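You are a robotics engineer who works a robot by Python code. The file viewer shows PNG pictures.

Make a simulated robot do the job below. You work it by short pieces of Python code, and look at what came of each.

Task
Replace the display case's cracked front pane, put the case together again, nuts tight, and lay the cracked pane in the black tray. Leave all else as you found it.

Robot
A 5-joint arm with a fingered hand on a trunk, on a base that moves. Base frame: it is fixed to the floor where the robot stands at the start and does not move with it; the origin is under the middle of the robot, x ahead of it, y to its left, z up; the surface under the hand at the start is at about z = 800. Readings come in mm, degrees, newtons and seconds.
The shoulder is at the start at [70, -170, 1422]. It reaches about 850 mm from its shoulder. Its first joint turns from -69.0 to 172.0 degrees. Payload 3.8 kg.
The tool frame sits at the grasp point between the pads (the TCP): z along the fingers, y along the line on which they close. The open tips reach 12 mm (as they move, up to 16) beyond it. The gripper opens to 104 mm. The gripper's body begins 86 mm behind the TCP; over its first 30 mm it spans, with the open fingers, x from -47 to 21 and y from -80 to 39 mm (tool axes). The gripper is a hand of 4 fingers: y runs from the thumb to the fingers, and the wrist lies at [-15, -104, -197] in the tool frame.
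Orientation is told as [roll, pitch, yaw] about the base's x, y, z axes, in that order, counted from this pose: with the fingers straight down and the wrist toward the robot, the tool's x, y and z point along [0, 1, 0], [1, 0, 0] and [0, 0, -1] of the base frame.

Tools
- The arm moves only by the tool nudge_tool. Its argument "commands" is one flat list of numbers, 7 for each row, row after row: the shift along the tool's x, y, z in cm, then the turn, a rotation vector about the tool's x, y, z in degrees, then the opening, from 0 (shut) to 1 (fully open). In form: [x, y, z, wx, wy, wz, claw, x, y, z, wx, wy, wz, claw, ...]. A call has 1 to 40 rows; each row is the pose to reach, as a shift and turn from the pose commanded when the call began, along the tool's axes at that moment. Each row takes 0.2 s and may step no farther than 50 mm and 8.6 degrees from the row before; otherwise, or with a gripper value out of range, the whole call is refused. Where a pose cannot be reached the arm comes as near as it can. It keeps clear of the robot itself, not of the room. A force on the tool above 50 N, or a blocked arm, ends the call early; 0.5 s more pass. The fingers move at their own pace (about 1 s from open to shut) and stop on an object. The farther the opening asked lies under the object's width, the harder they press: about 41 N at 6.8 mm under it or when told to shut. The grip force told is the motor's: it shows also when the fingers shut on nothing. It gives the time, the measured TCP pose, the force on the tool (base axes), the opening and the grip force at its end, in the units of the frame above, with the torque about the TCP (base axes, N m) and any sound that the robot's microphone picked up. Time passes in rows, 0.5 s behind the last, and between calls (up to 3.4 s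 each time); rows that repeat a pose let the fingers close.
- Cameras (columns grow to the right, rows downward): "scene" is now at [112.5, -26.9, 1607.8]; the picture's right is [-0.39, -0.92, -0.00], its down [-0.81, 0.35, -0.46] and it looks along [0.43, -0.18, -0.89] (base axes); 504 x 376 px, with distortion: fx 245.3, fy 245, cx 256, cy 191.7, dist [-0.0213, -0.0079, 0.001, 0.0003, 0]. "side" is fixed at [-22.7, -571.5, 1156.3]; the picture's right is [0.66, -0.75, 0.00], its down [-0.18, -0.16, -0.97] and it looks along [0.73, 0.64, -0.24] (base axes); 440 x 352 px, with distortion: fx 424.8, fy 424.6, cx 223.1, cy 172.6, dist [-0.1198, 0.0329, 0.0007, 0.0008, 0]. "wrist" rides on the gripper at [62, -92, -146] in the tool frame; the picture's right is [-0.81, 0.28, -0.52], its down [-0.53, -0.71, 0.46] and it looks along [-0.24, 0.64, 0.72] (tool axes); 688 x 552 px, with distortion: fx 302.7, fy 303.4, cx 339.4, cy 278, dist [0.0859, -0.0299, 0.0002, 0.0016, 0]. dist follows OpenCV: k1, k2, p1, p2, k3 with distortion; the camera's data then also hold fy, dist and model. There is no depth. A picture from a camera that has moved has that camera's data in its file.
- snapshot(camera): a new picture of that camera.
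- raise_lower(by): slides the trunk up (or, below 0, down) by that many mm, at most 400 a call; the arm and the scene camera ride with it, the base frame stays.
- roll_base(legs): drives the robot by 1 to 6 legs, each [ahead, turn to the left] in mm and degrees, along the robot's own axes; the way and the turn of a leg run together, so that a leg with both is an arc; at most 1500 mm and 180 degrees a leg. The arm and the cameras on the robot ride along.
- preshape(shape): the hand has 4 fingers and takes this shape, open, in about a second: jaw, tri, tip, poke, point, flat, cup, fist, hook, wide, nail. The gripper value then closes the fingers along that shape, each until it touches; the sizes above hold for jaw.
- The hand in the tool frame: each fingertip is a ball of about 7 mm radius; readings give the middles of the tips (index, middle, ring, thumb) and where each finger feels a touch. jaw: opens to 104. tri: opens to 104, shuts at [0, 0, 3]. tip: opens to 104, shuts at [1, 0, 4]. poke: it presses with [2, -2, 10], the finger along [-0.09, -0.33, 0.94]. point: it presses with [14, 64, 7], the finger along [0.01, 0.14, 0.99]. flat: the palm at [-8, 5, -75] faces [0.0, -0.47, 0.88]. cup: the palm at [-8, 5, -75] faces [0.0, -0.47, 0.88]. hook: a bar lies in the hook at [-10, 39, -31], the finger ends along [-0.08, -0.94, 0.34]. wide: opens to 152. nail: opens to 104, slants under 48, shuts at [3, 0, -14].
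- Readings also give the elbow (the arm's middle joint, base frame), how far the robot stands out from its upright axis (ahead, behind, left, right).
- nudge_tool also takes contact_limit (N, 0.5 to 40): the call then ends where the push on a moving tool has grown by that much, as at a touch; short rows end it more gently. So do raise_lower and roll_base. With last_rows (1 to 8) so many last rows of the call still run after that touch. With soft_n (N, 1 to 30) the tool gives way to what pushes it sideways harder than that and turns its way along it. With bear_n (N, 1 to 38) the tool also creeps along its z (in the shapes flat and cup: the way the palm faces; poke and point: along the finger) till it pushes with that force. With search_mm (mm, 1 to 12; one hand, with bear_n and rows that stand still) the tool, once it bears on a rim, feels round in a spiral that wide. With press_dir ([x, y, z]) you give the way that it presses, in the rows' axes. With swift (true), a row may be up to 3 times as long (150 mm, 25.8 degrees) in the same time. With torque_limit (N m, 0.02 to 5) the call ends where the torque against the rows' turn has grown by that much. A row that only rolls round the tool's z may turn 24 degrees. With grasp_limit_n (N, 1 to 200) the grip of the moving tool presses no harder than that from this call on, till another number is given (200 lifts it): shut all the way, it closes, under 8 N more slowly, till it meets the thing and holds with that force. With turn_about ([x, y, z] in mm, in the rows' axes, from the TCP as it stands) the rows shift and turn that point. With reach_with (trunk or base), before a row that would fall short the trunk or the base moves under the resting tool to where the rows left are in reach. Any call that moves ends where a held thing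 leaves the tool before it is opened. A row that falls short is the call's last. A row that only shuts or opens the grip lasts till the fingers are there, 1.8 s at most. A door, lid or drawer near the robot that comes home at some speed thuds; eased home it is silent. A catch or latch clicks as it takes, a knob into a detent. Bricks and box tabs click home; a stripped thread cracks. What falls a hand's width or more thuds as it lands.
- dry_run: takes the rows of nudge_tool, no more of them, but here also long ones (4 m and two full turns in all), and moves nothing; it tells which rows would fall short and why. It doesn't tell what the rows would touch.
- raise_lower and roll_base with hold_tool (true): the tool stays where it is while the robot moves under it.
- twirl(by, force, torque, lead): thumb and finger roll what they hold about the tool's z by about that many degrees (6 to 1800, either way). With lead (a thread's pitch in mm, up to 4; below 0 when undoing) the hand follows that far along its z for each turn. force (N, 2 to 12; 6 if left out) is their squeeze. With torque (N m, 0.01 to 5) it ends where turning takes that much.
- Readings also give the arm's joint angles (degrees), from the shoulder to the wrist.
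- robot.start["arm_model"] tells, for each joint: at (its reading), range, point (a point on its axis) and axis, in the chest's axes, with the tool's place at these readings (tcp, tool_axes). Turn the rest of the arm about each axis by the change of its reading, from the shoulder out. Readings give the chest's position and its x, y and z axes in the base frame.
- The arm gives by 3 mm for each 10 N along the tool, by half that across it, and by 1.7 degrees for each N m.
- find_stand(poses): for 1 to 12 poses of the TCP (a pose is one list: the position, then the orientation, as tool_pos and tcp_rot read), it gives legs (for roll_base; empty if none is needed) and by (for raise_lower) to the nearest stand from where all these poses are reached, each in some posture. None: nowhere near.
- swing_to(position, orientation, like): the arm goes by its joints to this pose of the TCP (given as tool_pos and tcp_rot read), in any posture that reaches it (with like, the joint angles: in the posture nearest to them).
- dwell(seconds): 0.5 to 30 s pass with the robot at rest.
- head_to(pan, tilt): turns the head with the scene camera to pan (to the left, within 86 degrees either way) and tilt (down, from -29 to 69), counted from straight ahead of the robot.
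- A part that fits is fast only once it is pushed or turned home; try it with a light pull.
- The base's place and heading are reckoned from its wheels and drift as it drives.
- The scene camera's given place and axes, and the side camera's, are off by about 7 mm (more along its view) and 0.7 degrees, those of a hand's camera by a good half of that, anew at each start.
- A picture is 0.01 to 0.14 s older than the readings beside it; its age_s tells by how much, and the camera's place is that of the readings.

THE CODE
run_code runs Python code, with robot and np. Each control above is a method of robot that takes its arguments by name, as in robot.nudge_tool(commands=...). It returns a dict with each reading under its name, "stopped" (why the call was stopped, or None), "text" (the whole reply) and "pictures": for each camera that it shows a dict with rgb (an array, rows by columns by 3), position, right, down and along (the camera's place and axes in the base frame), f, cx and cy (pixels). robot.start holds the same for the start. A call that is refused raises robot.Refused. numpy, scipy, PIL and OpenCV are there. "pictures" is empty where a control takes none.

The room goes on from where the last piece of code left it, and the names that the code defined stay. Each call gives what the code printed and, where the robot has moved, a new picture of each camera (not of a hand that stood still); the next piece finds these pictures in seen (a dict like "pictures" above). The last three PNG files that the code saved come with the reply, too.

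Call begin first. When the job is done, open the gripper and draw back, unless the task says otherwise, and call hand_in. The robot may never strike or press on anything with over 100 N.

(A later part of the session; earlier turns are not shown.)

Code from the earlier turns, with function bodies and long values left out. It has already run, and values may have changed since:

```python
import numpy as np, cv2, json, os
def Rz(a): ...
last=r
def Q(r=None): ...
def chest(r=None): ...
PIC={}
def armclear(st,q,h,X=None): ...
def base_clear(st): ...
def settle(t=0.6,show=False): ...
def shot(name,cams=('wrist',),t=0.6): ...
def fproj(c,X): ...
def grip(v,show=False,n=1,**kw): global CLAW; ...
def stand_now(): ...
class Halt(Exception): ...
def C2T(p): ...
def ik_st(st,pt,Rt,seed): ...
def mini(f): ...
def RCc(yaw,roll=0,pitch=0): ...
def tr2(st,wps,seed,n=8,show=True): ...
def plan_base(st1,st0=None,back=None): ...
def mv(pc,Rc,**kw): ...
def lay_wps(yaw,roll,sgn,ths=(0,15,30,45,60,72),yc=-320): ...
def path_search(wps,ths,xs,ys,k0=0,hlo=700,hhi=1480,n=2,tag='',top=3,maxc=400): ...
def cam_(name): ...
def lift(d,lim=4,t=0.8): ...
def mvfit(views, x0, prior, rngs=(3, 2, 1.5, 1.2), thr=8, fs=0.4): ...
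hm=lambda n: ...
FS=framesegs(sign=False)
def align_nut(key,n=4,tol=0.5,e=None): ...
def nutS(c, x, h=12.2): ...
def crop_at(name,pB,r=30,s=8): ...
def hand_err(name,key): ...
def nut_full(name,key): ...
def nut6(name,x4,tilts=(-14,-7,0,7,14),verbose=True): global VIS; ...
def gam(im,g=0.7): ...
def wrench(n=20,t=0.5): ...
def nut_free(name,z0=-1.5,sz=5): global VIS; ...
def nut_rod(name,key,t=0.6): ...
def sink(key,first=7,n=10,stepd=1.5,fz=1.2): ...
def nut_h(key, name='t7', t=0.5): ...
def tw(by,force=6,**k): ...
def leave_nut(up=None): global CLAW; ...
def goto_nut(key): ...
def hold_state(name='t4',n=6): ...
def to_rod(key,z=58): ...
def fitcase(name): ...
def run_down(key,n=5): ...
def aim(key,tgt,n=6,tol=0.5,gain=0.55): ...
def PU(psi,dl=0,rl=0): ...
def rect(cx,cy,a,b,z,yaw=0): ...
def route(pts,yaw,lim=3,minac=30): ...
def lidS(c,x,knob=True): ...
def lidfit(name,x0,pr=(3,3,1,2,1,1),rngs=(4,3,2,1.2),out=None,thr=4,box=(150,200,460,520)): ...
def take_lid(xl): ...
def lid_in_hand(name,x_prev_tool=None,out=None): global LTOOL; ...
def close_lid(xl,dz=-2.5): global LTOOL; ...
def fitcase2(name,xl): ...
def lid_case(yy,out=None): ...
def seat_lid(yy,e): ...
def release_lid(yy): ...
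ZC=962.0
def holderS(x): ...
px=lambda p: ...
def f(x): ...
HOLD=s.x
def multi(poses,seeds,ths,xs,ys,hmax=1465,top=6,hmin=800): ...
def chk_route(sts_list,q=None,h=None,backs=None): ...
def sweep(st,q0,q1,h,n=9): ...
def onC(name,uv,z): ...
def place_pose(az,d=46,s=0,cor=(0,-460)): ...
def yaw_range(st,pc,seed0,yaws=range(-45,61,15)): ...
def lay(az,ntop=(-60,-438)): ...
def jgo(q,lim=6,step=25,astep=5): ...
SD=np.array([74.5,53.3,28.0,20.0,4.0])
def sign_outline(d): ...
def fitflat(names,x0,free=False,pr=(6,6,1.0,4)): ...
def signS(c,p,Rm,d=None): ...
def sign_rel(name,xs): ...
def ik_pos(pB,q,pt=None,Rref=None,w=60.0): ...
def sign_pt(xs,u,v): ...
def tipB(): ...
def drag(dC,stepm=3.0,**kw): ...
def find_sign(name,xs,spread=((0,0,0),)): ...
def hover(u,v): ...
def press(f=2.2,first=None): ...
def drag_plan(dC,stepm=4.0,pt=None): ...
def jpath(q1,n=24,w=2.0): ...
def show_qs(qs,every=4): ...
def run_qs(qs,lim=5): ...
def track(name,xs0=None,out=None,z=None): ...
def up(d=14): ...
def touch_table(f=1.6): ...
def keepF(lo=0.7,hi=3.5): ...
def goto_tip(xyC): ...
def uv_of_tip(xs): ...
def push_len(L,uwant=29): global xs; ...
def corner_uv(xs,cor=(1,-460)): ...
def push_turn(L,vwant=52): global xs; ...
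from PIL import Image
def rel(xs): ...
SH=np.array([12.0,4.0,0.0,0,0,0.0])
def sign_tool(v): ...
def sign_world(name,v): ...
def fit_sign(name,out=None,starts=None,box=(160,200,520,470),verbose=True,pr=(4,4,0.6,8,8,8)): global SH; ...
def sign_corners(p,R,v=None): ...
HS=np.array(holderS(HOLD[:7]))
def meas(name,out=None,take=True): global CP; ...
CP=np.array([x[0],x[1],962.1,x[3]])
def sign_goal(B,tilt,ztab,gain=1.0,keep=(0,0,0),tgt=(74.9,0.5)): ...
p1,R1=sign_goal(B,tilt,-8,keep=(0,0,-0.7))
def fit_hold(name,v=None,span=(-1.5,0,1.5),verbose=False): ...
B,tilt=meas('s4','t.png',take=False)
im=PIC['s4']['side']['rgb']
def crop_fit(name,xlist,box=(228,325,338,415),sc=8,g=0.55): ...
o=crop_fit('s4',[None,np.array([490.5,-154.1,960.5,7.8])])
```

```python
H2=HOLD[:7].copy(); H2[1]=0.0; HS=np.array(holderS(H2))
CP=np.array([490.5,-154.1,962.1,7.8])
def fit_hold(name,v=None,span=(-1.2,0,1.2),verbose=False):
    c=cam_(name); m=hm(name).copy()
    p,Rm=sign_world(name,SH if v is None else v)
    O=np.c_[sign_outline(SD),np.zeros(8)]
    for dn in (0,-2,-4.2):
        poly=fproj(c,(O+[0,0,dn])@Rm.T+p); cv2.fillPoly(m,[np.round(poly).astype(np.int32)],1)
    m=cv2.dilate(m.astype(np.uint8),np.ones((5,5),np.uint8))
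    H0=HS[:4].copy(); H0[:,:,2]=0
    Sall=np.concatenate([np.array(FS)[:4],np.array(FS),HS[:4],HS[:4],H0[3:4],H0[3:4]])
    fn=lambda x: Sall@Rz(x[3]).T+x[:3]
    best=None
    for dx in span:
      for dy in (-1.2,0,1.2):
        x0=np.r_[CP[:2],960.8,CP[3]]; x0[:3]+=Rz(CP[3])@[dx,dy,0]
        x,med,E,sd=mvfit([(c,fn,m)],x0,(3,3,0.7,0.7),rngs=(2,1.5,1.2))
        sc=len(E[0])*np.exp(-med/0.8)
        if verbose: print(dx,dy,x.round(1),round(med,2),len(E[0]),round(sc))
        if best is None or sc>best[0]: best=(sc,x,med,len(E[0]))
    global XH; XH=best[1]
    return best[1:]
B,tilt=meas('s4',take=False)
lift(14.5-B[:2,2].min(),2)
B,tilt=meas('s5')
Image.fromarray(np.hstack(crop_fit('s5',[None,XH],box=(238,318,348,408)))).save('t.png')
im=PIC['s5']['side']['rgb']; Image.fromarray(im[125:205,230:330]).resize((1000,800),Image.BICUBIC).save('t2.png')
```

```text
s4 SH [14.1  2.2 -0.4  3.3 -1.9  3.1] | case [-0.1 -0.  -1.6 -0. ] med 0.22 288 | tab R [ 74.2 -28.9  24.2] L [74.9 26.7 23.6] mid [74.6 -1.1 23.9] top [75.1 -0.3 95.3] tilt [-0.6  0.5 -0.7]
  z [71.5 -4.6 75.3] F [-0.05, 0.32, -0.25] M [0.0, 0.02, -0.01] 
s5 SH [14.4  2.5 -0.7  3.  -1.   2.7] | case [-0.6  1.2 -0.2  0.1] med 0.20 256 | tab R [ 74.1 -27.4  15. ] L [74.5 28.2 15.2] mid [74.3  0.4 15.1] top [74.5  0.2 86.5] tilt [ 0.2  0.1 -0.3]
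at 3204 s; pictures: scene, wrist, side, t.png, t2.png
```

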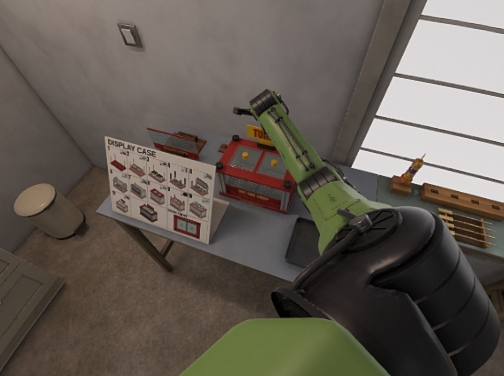

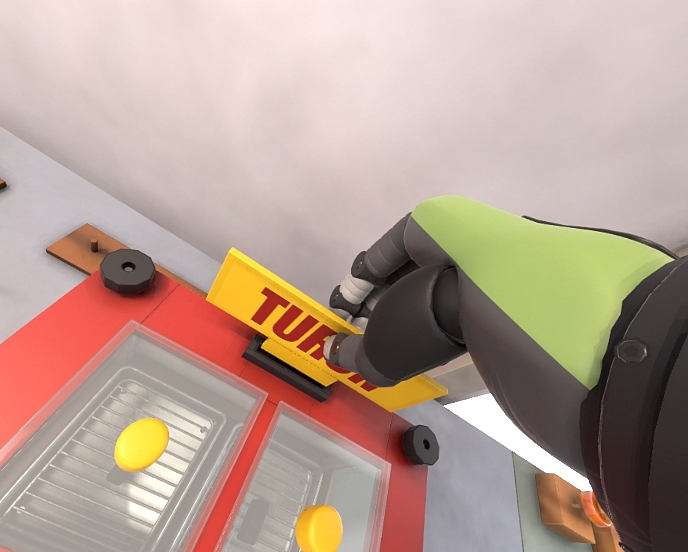

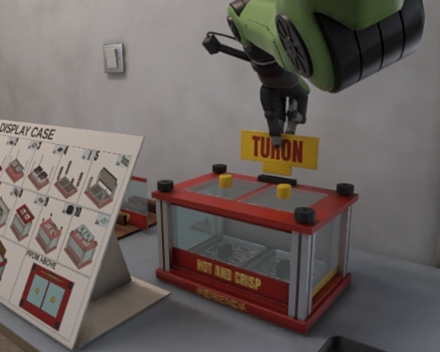

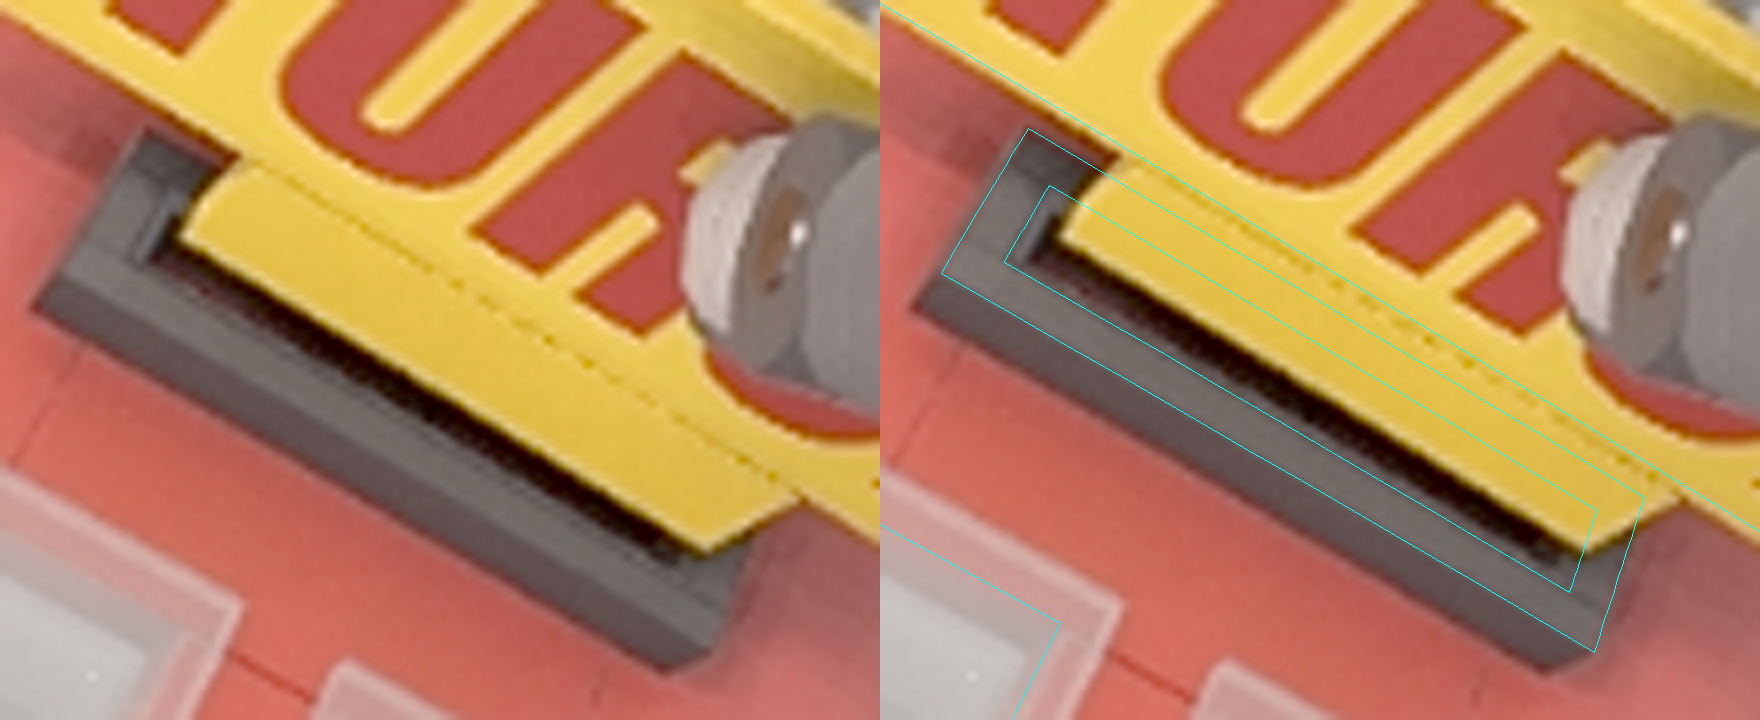

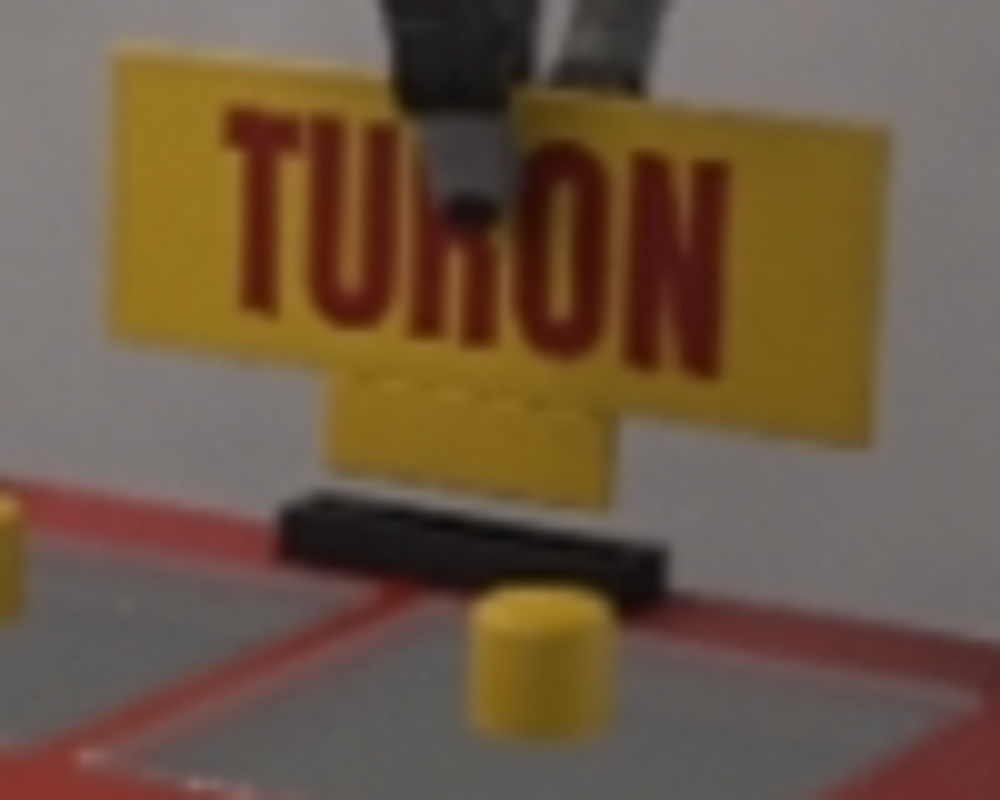

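```python
for d in [5,3,3]:
    lift(-d,2,1.0)
    if last['mean force'][2]>0.6: print('force'); break
B,tilt=meas('s6')
Image.fromarray(np.hstack(crop_fit('s6',[None,XH],box=(238,318,348,408)))).save('t.png')
im=PIC['s6']['side']['rgb']; Image.fromarray(im[125:205,230:330]).resize((1000,800),Image.BICUBIC).save('t2.png')
```

```text
z [73.1 -5.4 70.6] F [0.05, 0.22, -0.18] M [0.0, 0.01, 0.01] 
  z [72.6 -5.3 66.8] F [0.1, 0.31, -0.45] M [-0.01, 0.0, 0.02] 
  z [72.5 -5.9 64.7] F [0.35, 0.03, -0.29] M [0.05, 0.01, 0.02] 
s6 SH [15.4  2.  -0.8  1.5 -0.9  2.8] | case [-1.  -1.2 -0.9 -0. ] med 0.30 255 | tab R [ 75.3 -27.5   5. ] L [75.7 28.1  5.4] mid [75.5  0.3  5.2] top [73.8 -0.2 76.6] tilt [ 0.4 -1.4 -0.5]
at 3210 s; pictures: scene, wrist, side, t.png, t2.png
```

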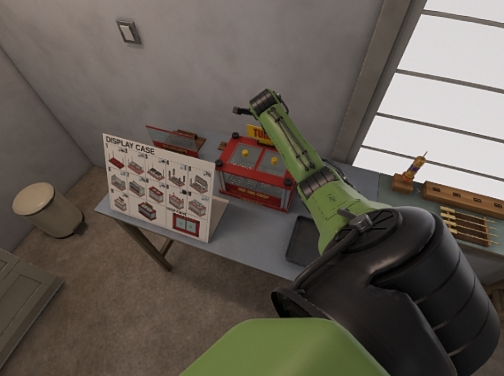

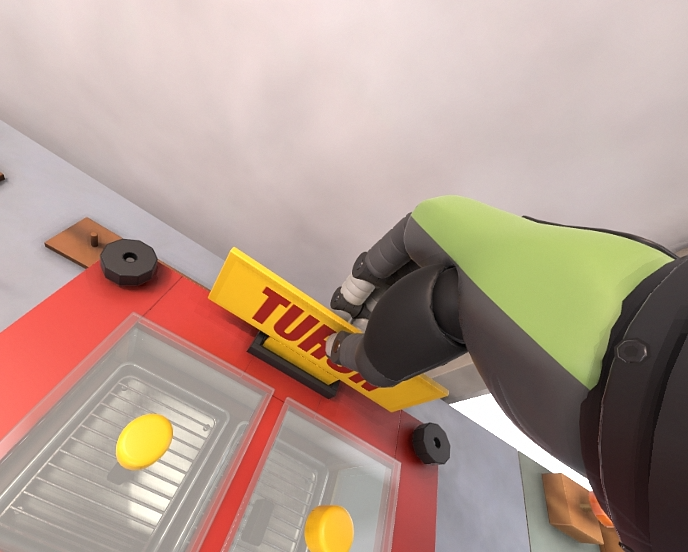

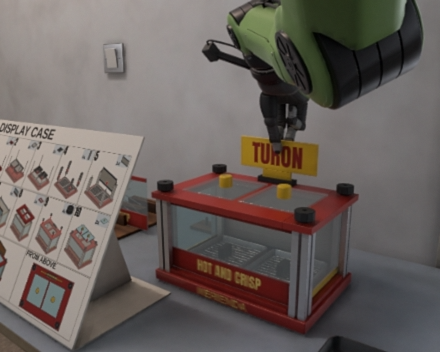

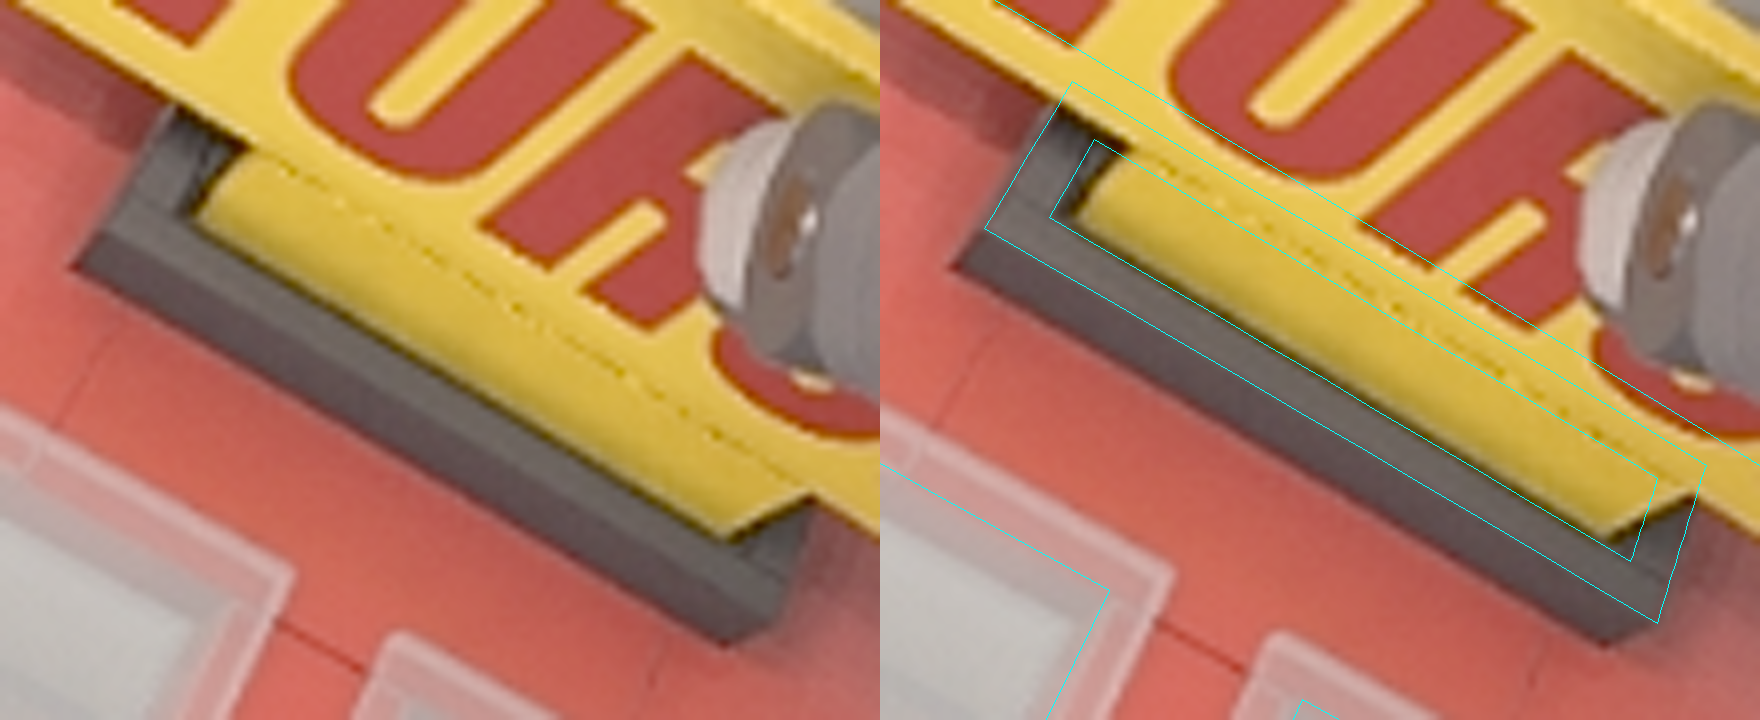

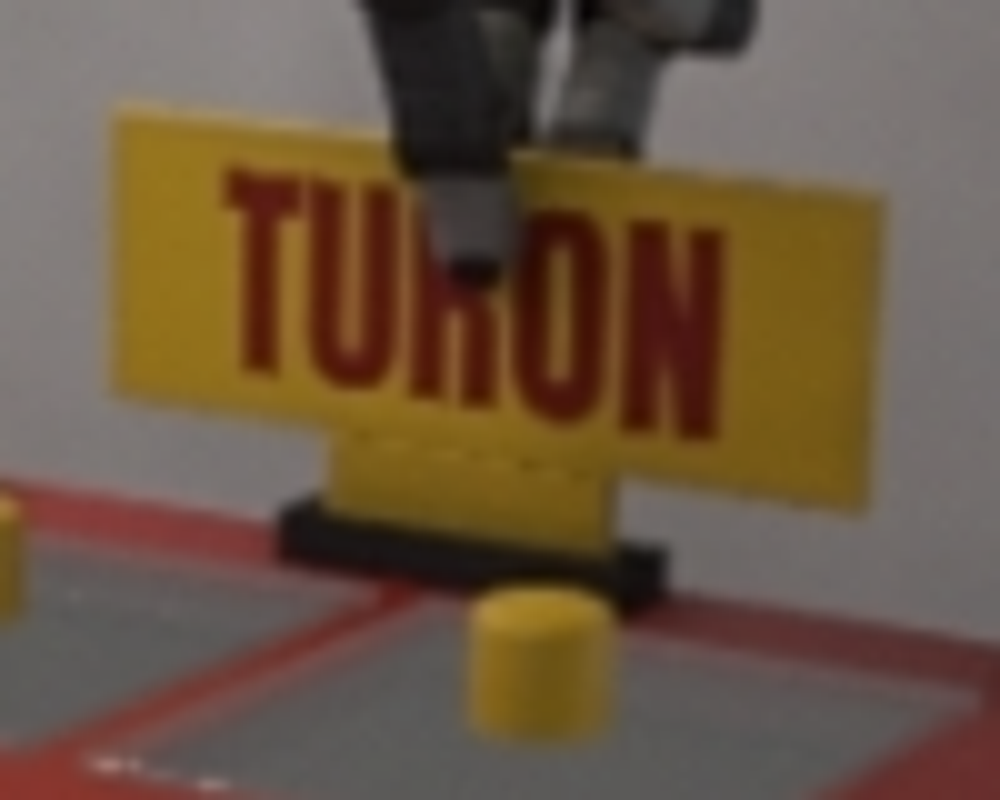

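```python
for i in range(7):
    try: lift(-2.5,2.5,1.0)
    except Halt as e: print('halt',e); break
    if last['mean force'][2]>0.7: print('force'); break
B,tilt=meas('s7')
Image.fromarray(np.hstack(crop_fit('s7',[None,XH],box=(238,310,348,400)))).save('t.png')
im=PIC['s7']['side']['rgb']; im0=robot.start['pictures']['side']['rgb']
Image.fromarray(np.hstack([im[125:205,230:330],im0[125:205,230:330]])).resize((1800,720),Image.BICUBIC).save('t2.png')
```

```text
z [73.4 -4.7 62.2] F [0.32, 0.28, -0.71] M [-0.01, -0.02, 0.01] 
  z [73.7 -4.3 59.5] F [0.63, -0.23, -0.63] M [0.01, -0.01, -0.04] 
  z [73.1 -4.7 57.4] F [0.46, 0.24, -0.42] M [0.0, -0.02, -0.01] 
  z [73.1 -4.1 54.8] F [0.11, -0.21, -0.55] M [-0.01, 0.02, -0.01] 
  z [73.6 -4.5 52.4] F [0.41, 0.07, -0.24] M [0.04, 0.01, -0.02] 
  z [73.9 -4.  51.4] F [0.5, 0.38, 0.87] M [0.0, -0.03, 0.0] the force on the tool changed by as much as was asked; the commanded pose is now the measured one
halt the force on the tool changed by as much as was asked; the commanded pose is now the measured one
s7 SH [19.3  2.   0.   1.3 -0.8  2.3] | case [-0.5 -1.  -1.  -0.1] med 0.19 182 | tab R [ 77.2 -27.1  -6.1] L [77.1 28.5 -5.6] mid [77.1  0.7 -5.8] top [75.1  0.  65.6] tilt [ 0.5 -1.6  0.1]
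at 3222 s; pictures: scene, wrist, side, t.png, t2.png
```

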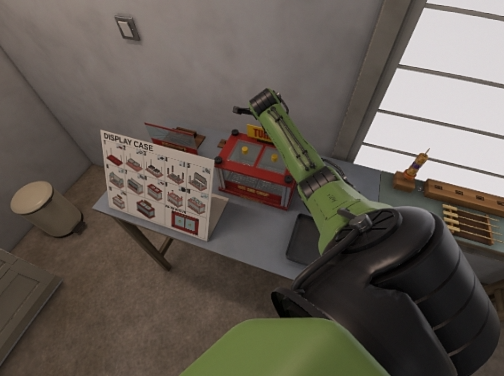

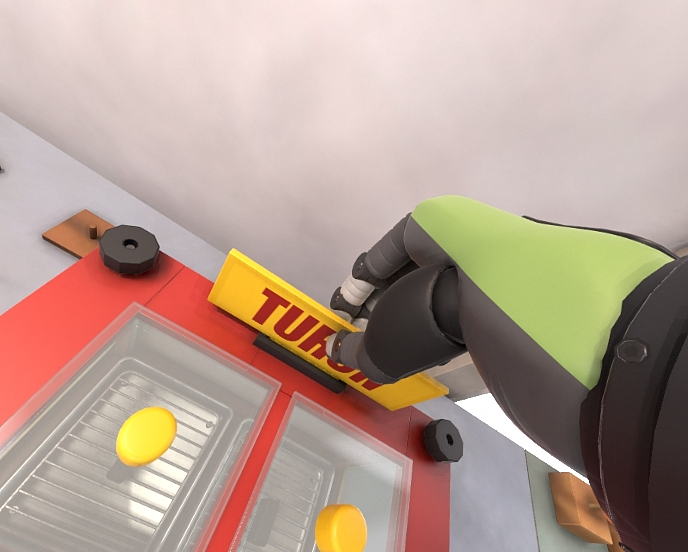

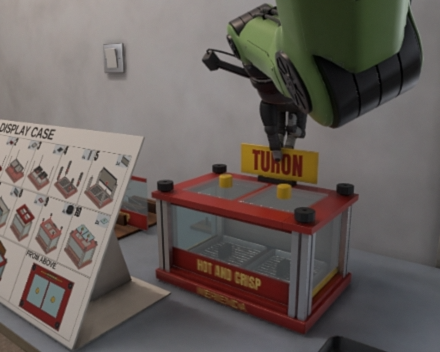

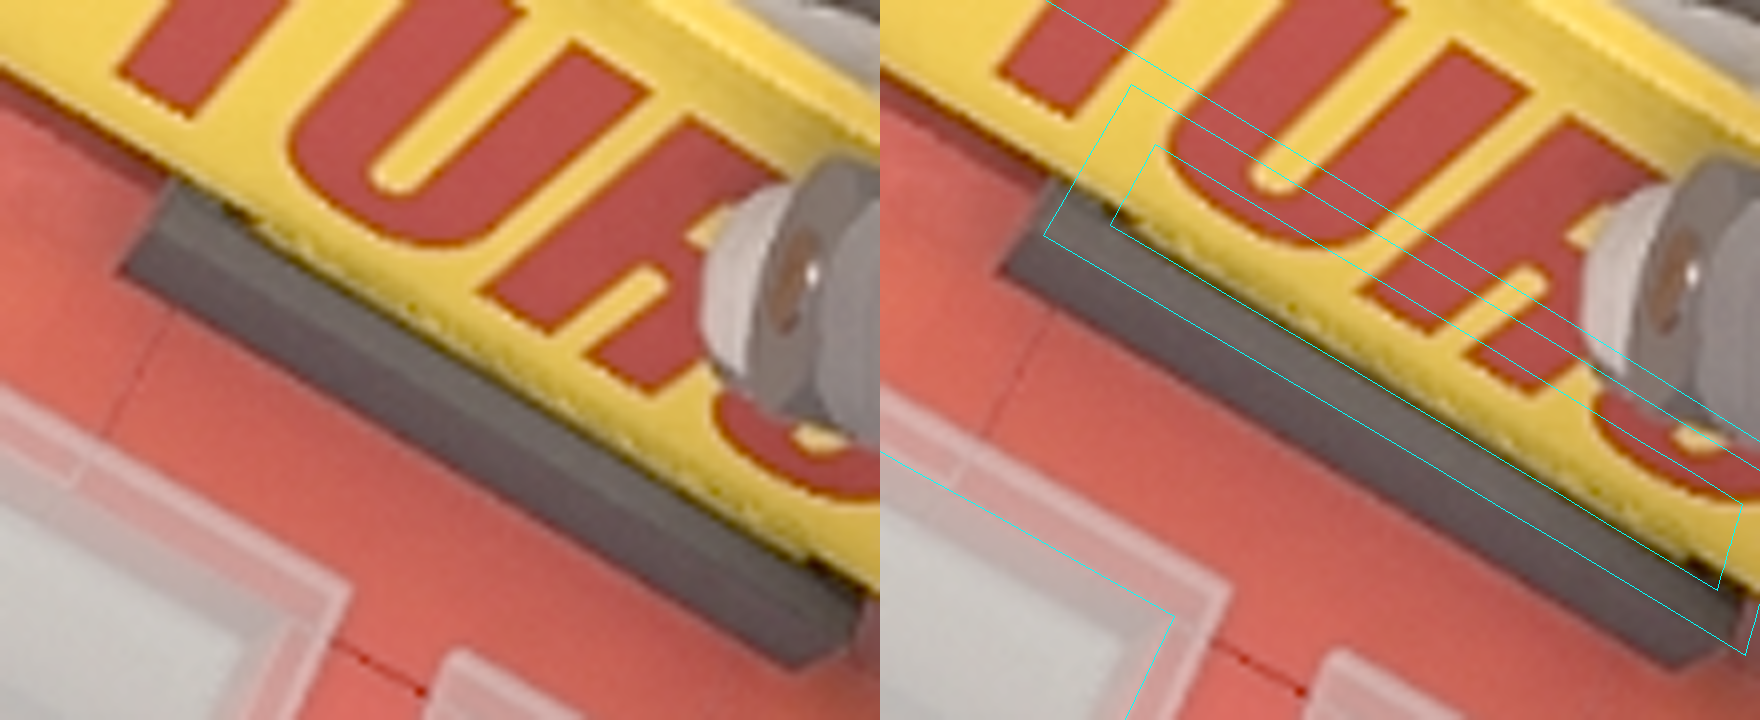

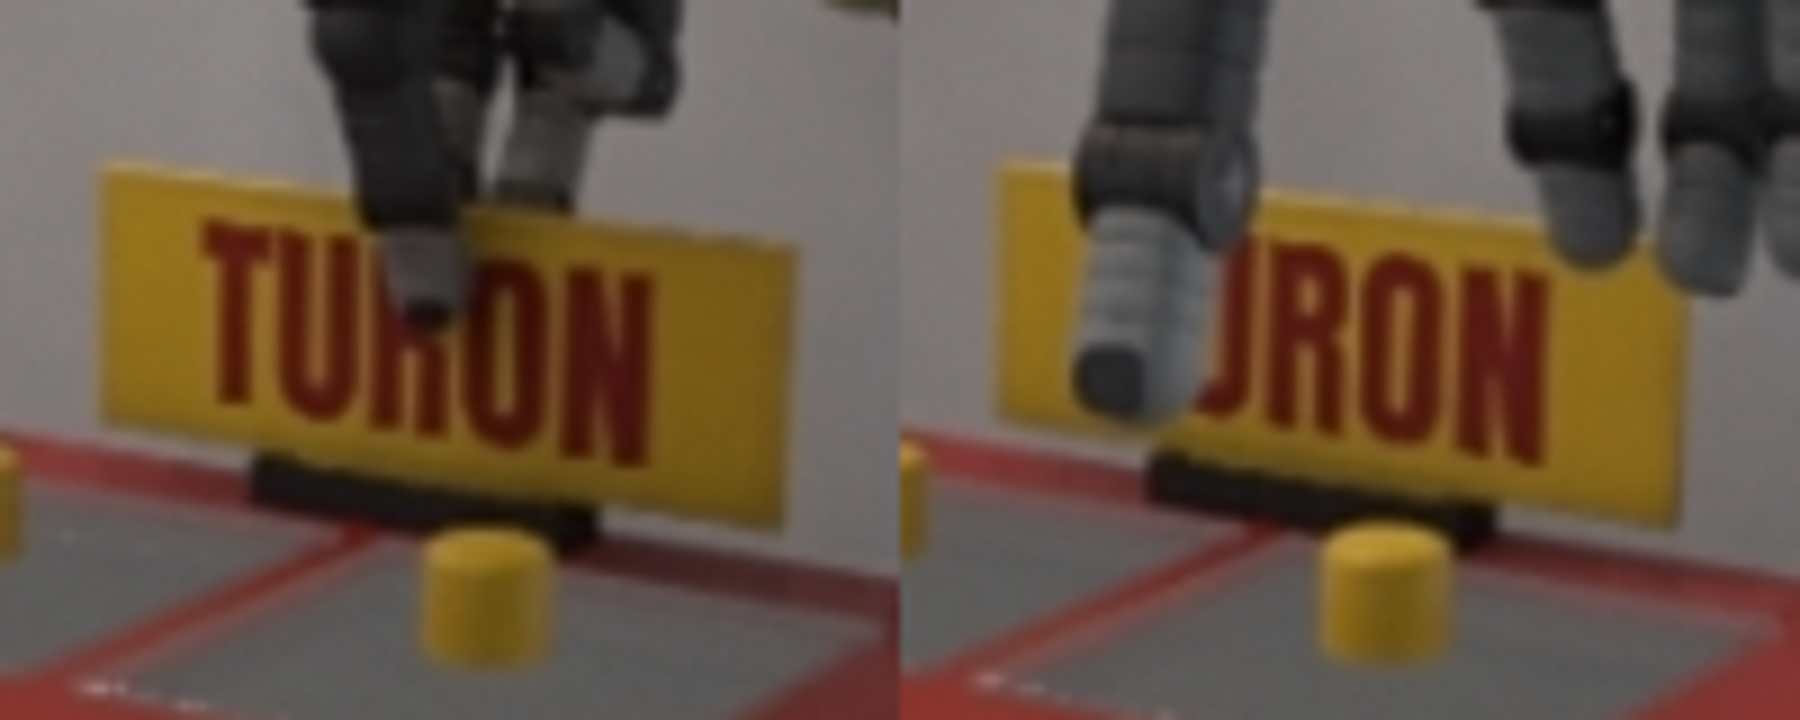

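```python
grip(0.12); settle(0.6); print(last.get('touch'),last['mean force'])
grip(0.3); settle(0.6); print(last.get('touch'),last['mean force'])
print(chest()[0][2])
lift(1476-chest()[0][2],2.5)
shot('s8',('wrist','side'))
im=PIC['s8']['side']['rgb']
Image.fromarray(np.hstack([im[125:340,140:380],im0[125:340,140:380]])).resize((1920,860),Image.BICUBIC).save('t2.png')
```

```text
None [-0.19, -0.01, 0.2]
None [0.04, -0.28, 0.35]
1396.2
  z [ 74.5  -2.8 130.9] F [0.16, 0.01, -0.03] M [0.01, -0.05, 0.03]
at 3232 s; pictures: scene, wrist, side, t2.png
```

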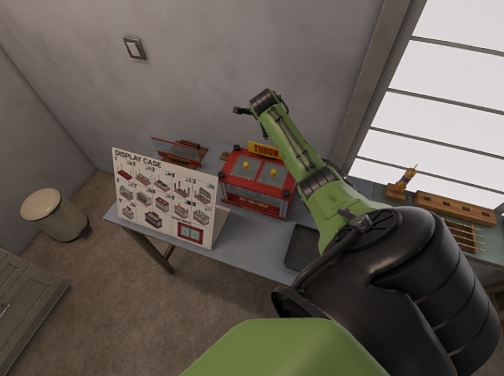

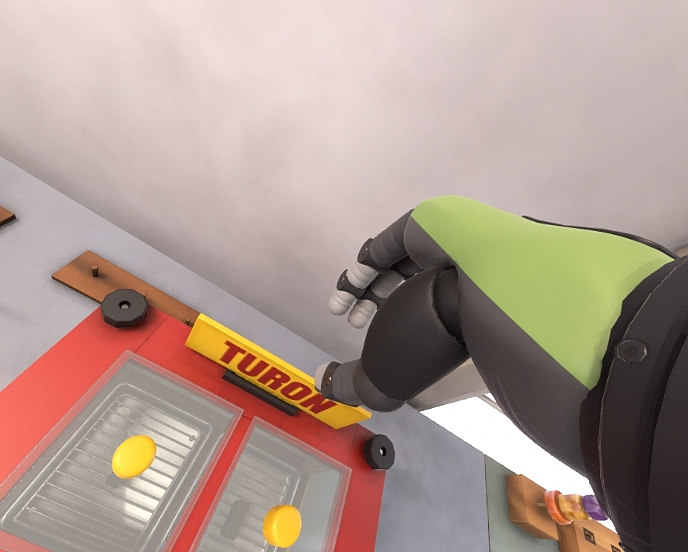

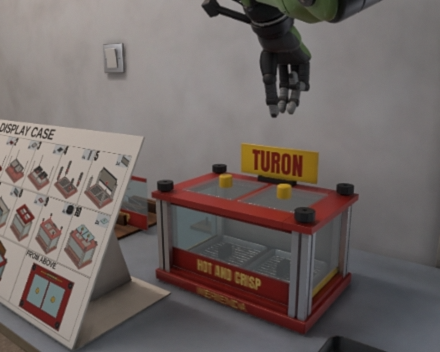

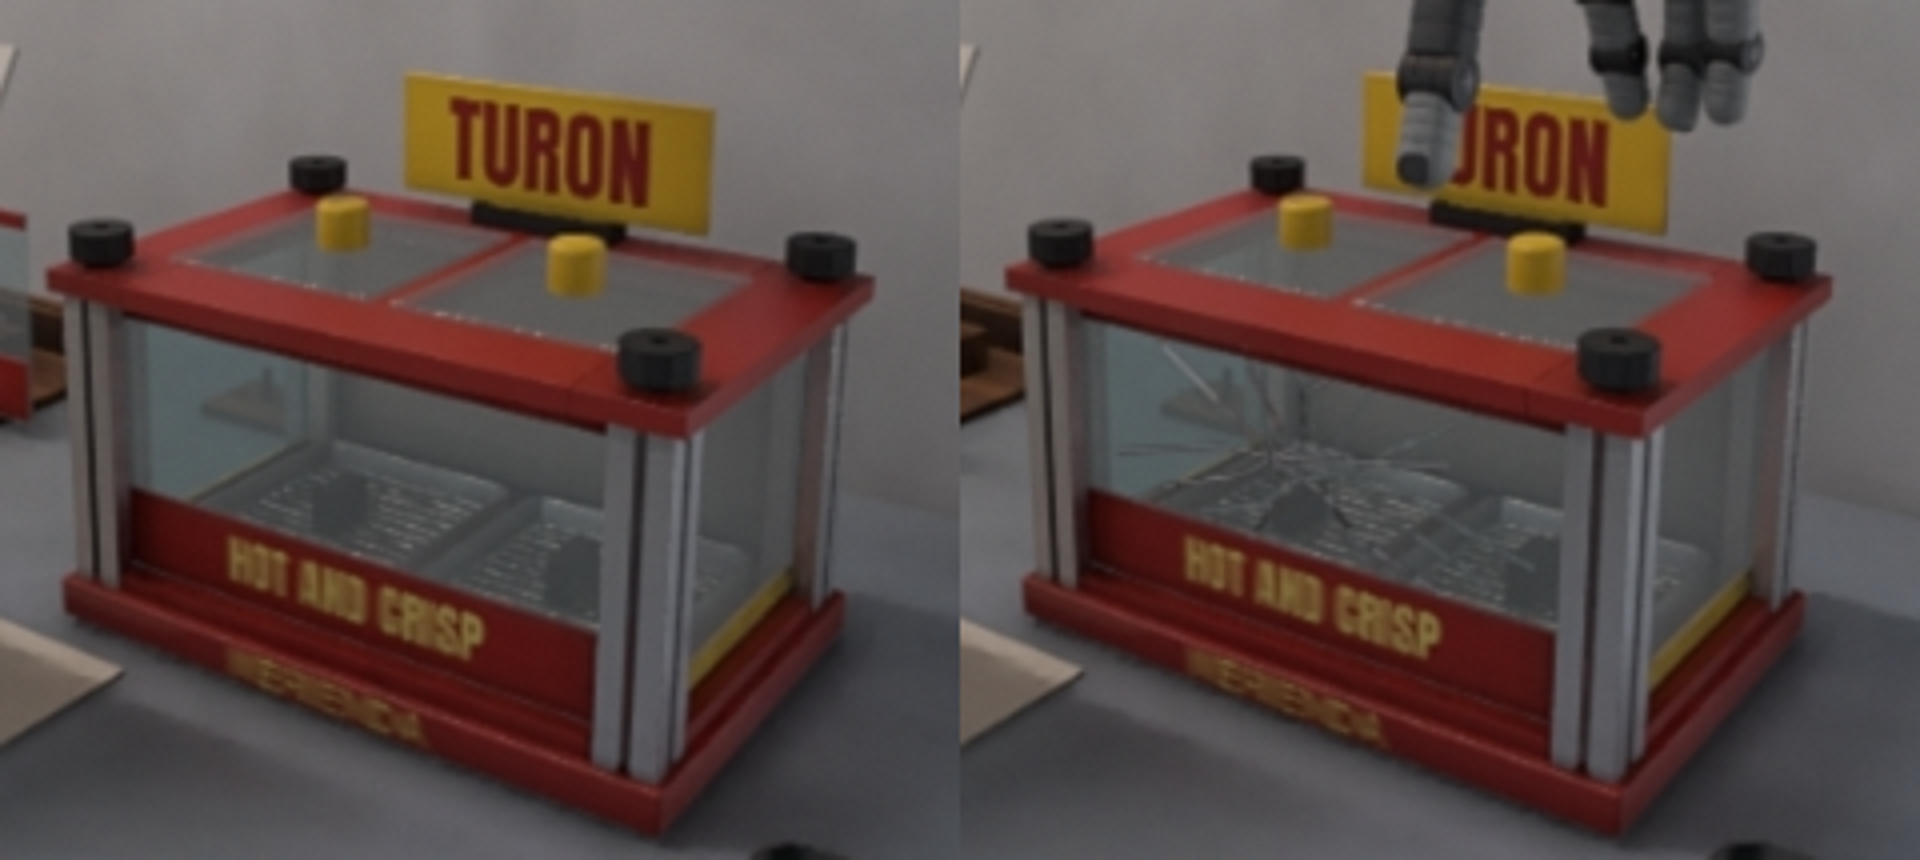

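```python
st=stand_now(); print(st,Q())
stR=np.array([-157,285,27.])
qR,hR=ik_st(stR,C2T(np.array([51,420,-49.])),RCc(1,18),[-56,110,71,13,118]); print(qR,hR,armclear(stR,qR,hR))
h=chest()[0][2]
for a,b in [(Q(),[21,40,80,-71,82]),([21,40,80,-71,82],[-10,70,105,-45,100]),([-10,70,105,-45,100],qR)]:
    sweep(st,a,b,h); print()
print(mini(lay_wps)[:1500]); print(mini(tr2)[:1200]); print(mini(path_search)[:1800]); print(mini(base_clear)[:900]); print(mini(plan_base)[:1200])
```

```text
[-180.83 -485.38   59.76] [ 31.6  32.6  68.  -73.8  46.4]
[-51.76 133.43  95.54  -8.84 164.66] 1197.8143540283008 [195.53  53.26  59.36  89.61 147.58]
el min [-238. -290.  282.] max [-235. -225.  287.]
wr min [-52. -75. 322.] max [-38. -25. 325.]
tcp min [ 76. -37. 131.] max [ 99.  -3. 164.]
cam min [-26.   5. 273.] max [ -5.  53. 309.]
tcp [[76.0, -3.0, 131.0], [79.0, -8.0, 134.0], [83.0, -13.0, 138.0], [86.0, -18.0, 141.0], [90.0, -22.0, 145.0], [92.0, -26.0, 149.0], [95.0, -30.0, 154.0], [97.0, -33.0, 159.0], [99.0, -37.0, 164.0]]

el min [-235. -437.  283.] max [-204. -290.  395.]
wr min [ -99. -174.  325.] max [-52. -75. 361.]
tcp min [ 60. -76. 164.] max [118. -37. 266.]
cam min [-96. -80. 309.] max [ -5.   5. 356.]
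tcp [[99.0, -37.0, 164.0], [110.0, -54.0, 179.0], [116.0, -66.0, 195.0], [118.0, -74.0, 212.0], [116.0, -76.0, 227.0], [109.0, -75.0, 241.0], [97.0, -69.0, 253.0], [81.0, -61.0, 261.0], [60.0, -50.0, 266.0]]

el min [-204. -443.  395.] max [-161. -234.  636.]
wr min [ -99. -192.  361.] max [-60. -82. 422.]
tcp min [-34. -57. 230.] max [ 70.  39. 288.]
cam min [-118.  -98.  356.] max [-79.   0. 403.]
tcp [[60.0, -50.0, 266.0], [68.0, -57.0, 275.0], [70.0, -57.0, 283.0], [67.0, -49.0, 287.0], [58.0, -36.0, 288.0], [44.0, -19.0, 282.0], [24.0, 0.0, 271.0], [-2.0, 20.0, 253.0], [-34.0, 39.0, 230.0]]

IF_FALSE (sgnbool(>)0); J; xb=-117; #SWAP; #SWAP; t=FOR []; #LIST_APPEND; J; [(np.array([xb,yc,-158])+(Ry((sgn*t))@(0, 0, 106))),((Ry((sgn*t))@Rx(roll))@RCc(yaw))]; #SWAP; t=t; RET ths; #SWAP; -243; #SWAP; t=?; #RERAISE
q=np.array(seed,float); out=[]; k=FOR enumerate(zip(([wps[0]]+wps[None:-1]),wps)); ('pa', 'Ra')=^; ('pb', 'Rb')=^; w=Rot.from_matrix((Ra.T@Rb)).as_rotvec(); IF_FALSE (kbool(==)0); J; t=FOR (np.arange(1,(n+1))/n); p=((np.array(pa)*(1-t))+(np.array(pb)*t)); ('q', 'hh')=ik_st(st,C2T(p),(Ra@Rot.from_rotvec((w*t)).as_matrix()),q); IF_NOT_NONE q; IF_FALSE show; print('  fails at',k,t); ^; [1]; RET None; out.append(np.r_[[q,hh,np.minimum((q-LO),(HI-q)).min()]]); J; ^; IF_TRUE show; J; a=armpts(st,q,hh); print('  ',np.array(pb).round(),'h',round(hh),'q',q.round(),'mg',round(out[-1][-1]),'el',a['el'].round(),'wr',a['wr'].round()); J; ^; RET np.array(out)
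o=search(C2T(wps[k0][0]),wps[k0][1],ths,xs,ys,hhi); IF_FALSE (len(o)bool(==)0); print(tag,'no start'); RET []; o=o[((o[[:,7]]>30)&(o[[:,6]]>5))]; IF_FALSE (len(o)bool(>)maxc); #CALL_KW; o=False[('replace',)]; out=[]; row=FOR o; st=row[2:5]; #CALL_KW; a=('n', 'show'); IF_NOT_NONE a; J; IF_FALSE (k0bool(>)0); #CALL_KW; b=('n', 'show'); IF_NOT_NONE b; J; a=np.r_[[b[::-1],a]]; IF_TRUE (a[[:,5]].max()bool(>)hhi); IF_TRUE (a[[:,5]].min()bool(<)hlo); #CALL_KW; IF_FALSE (0(('axis',)).max()bool(>)22); J; out.append([a[[:,6]].min(),st,a,row[7]]); J; a[[:,None:5]]; #MAKE_FUNCTION; #CALL_KW; ('key',); IF_TRUE out; print(tag,'none of',len(o)); mg=FOR out[None:top]; ('st', 'a')=^; bc=^; print(tag,'st',st,'mg',round(mg),'bc',round(bc),'h',a[[:,5]].min().round(),a[[:,5]].max().round(),'q0',a[[0,None:5]].round(),'q1',a[[-1,None:5]].round()); J; ^; RET out
#SWAP; #SWAP; x=FOR []; ('y', 'x')=FOR (285, 350, -625, -680); #LIST_APPEND; J; [y,y]; J; x; #SWAP; y=(178, 230); x=?; #SWAP; #SWAP; ('x', 'x')=FOR []; #LIST_APPEND; J; [x,795]; #SWAP; x=range(-900,-80,40); #SWAP; #SWAP; y=FOR []; #LIST_APPEND; J; [-740,y]; #SWAP; y=y; pts=(((?+?)+[(-90, 795)])+range(-1400,-400,50)); Rm=Rz(-st[2])[[None:2,None:2]].T; pl=((np.array(pts,float)-st[None:2])@Rm); ('ax', 'ay')=np.abs(pl).T; d1=np.maximum(np.maximum((ax-275),(ay-275)),(((ax+ay)-390)/1.414)); d2=np.maximum((ax-105),(ay-310)); col=((np.array([[-30,130],[-30,-130],[-230,130],[-230,-130],[135,110],[135,-110],[70,-230],[130,-170]])@Rm.T)+st[None:2]); RET min(np.minimum(d1,d2).min(),(160-col[[:,0]].max())); #SWAP; ^; #SWAP; y=?; x=?; #RERAISE; #SWAP; ?; #SWAP; x=?; #RERAISE; #SWAP; ?; #SWAP; y=?; #RERAISE
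IF_NOT_NONE st0; J; st0=np.array(st0,float); st1=np.array(st1,float); d=(st1[None:2]-st0[None:2]); L_=np.linalg.norm(d); a=np.degrees(np.arctan2(d[1],d[0])); opts=[]; ('s_', 'aa')=FOR [[1,a],[-1,(a+180)]]; ('t1', 'st1')=((((aa-st0[2])+180)%360)-180); t2=((((^[2]-aa)+180)%360)-180); opts.append([(abs(t1)+abs(t2)),s_,t1,t2]); J; stand_now(); IF_NOT_NONE back; J; IF_FALSE back; J; ('_', 's_')=1[0]; ('t1', 't2')=^; legs=[[0,t1],[(s_*L_),0],[0,t2]]; #SWAP; #SWAP; ('u', 'st0')=FOR []; #LIST_APPEND; J; (u+[0,0,(t1*u)]); #SWAP; u=np.linspace(0,1,12); #SWAP; #SWAP; u=FOR []; #LIST_APPEND; J; np.r_[[(st0[None:2]+(d*u)),(st0[2]+t1)]]; #SWAP; u=u; #SWAP; #SWAP; u=FOR []; #LIST_APPEND; J; np.r_[[st1[None:2],((st0[2]+t1)+(t2*u))]]; #SWAP; u=u; sts=((^+np.linspace(0,1,20))+np.linspace(0,1,12)); RET [legs,sts]; #SWAP; ^; #SWAP; u=opts; #RERAISE; #SWAP; min(opts); #SWAP; u=?; #RERAISE; #SWAP; ?; #SWAP; u=?; #RERAISE
at 3232 s; pictures: none, as the robot has not moved
```

```python
jgo([21,40,80,-71,82]); jgo([-10,70,105,-45,100]); jgo([-35,100,100,-25,130])
print([k for k in PIC.keys()][:400])
print(list(PIC['s8'].keys()), [k for k in PIC['s8']['wrist'].keys()])
```

```text
t 3235.2 pos [591.4, -178.2, 1122.9] rot [22.5, -7.7, -12.7] F [0.2, 0.3, 0.1] w 28.5 g 0.0 q [21.1, 39.9, 79.7, -70.7, 81.9] h 1477.0 base [-135.5, -502.7, 67.8]  
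q [ 21.1  39.9  79.7 -70.7  81.8] tcp [ 99. -36. 162.] h 1477.0 F [0.28, 0.06, -0.05]
t 3242.7 pos [555.0, -198.1, 1225.9] rot [25.2, -30.4, 16.4] F [0.2, 0.4, -1.0] w 28.5 g 0.0 q [-9.7, 69.6, 105.1, -45.4, 99.8] h 1477.0 base [-135.5, -502.7, 67.8]  
q [ -9.7  69.6 105.1 -45.3  99.8] tcp [ 60. -50. 265.] h 1477.0 F [0.33, -0.17, -0.09]
t 3245.7 pos [539.6, -206.4, 1204.9] rot [18.6, -19.5, 33.0] F [0.3, -0.1, -1.0] w 28.5 g 0.1 q [-34.7, 99.7, 100.0, -24.9, 129.6] h 1477.3 base [-135.5, -502.7, 67.8]  
q [-34.7  99.7 100.  -25.  129.6] tcp [ 43. -57. 243.] h 1477.3 F [-0.21, 0.0, 0.05]
['w1', 'w2', 'w3', 'w4', 'w5', 'c1', 'c2', 'c3', 'c4', 's0', 'n1', 'n2', 'n3', 'n4', 'n5', 'n6', 'l1', 'lidR_grasp', 'l2', 'l3', 'lidR_park', 'l4', 'lidL_grasp', 'lidL_park', 'nu1', 'nu2', 'nu3', 'nu4', 'nu5', 't', 'nu6', 'nu7', 'parkFR', 'seatBR', 'offBR', 'parkBR', 'seatBL', 'offBL', 'parkBL', 'seatFL', 'offFL', 'parkFL', 'f0', 'f1', 'f2', 'f3', 'f4', 'f5', 'f6', 'f7', 'f8', 'f9', 'f10', 'f11', 'm1', 'o1', 'o2', 'o3', 'o4', 'g1', 'g2', 'g3', 'g4', 'g5', 'g6', 'g7', 'g8', 'g9', 'g10', 'g11', 'g12', 'b1', 'g13', 'g14', 'g15', 'g16', 'g17', 'b2', 'b3', 'b4', 'r1', 'r2', 'p1', 'p2', 'p3', 'p4', 'p5', 'p6', 'p7', 'q1', 'q2', 'q3', 'q4', 'q5', 'q6', 'u1', 'u2', 'u3', 'u4', 'v1', 'v2', 'v3', 'v4', 'v5', 'v6', 'v7', 'v8', 'v9', 'v10', 'v11', 'v12', 'k1', 'k2', 'k3', 'k4', 'k5', 'k6', 'k7', 'k8', 'k9', 'k10', 'k11', 'k12', 'm2', 'm3', 'm4', 'm5', 'm6', 'm7', 'm8', 'm9', 'm10', 'n0', 't1', 't2', 't3', 't4', 't5', 't6', 't7', 'L1', 'L2', 'L3', 'L4', 'L5', 'L6', 'H1', 'H2', 'S0', 'S1', 'S2', 'S3', 'S4', 'S5', 'S6', 'pu0', 'pu1', 'pu2', 'pu3', 'pu4', 'pu5', 'pu6', 'pu7', 's1', 's2', 's3', 's4', 's5', 's6', 's7', 's8']
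['wrist', 'side', 'r'] ['position', 'right', 'down', 'along', 'f', 'cx', 'cy', 'fy', 'dist', 'model', 'age_s', 'rgb']
at 3246 s; pictures: scene, wrist, side
```

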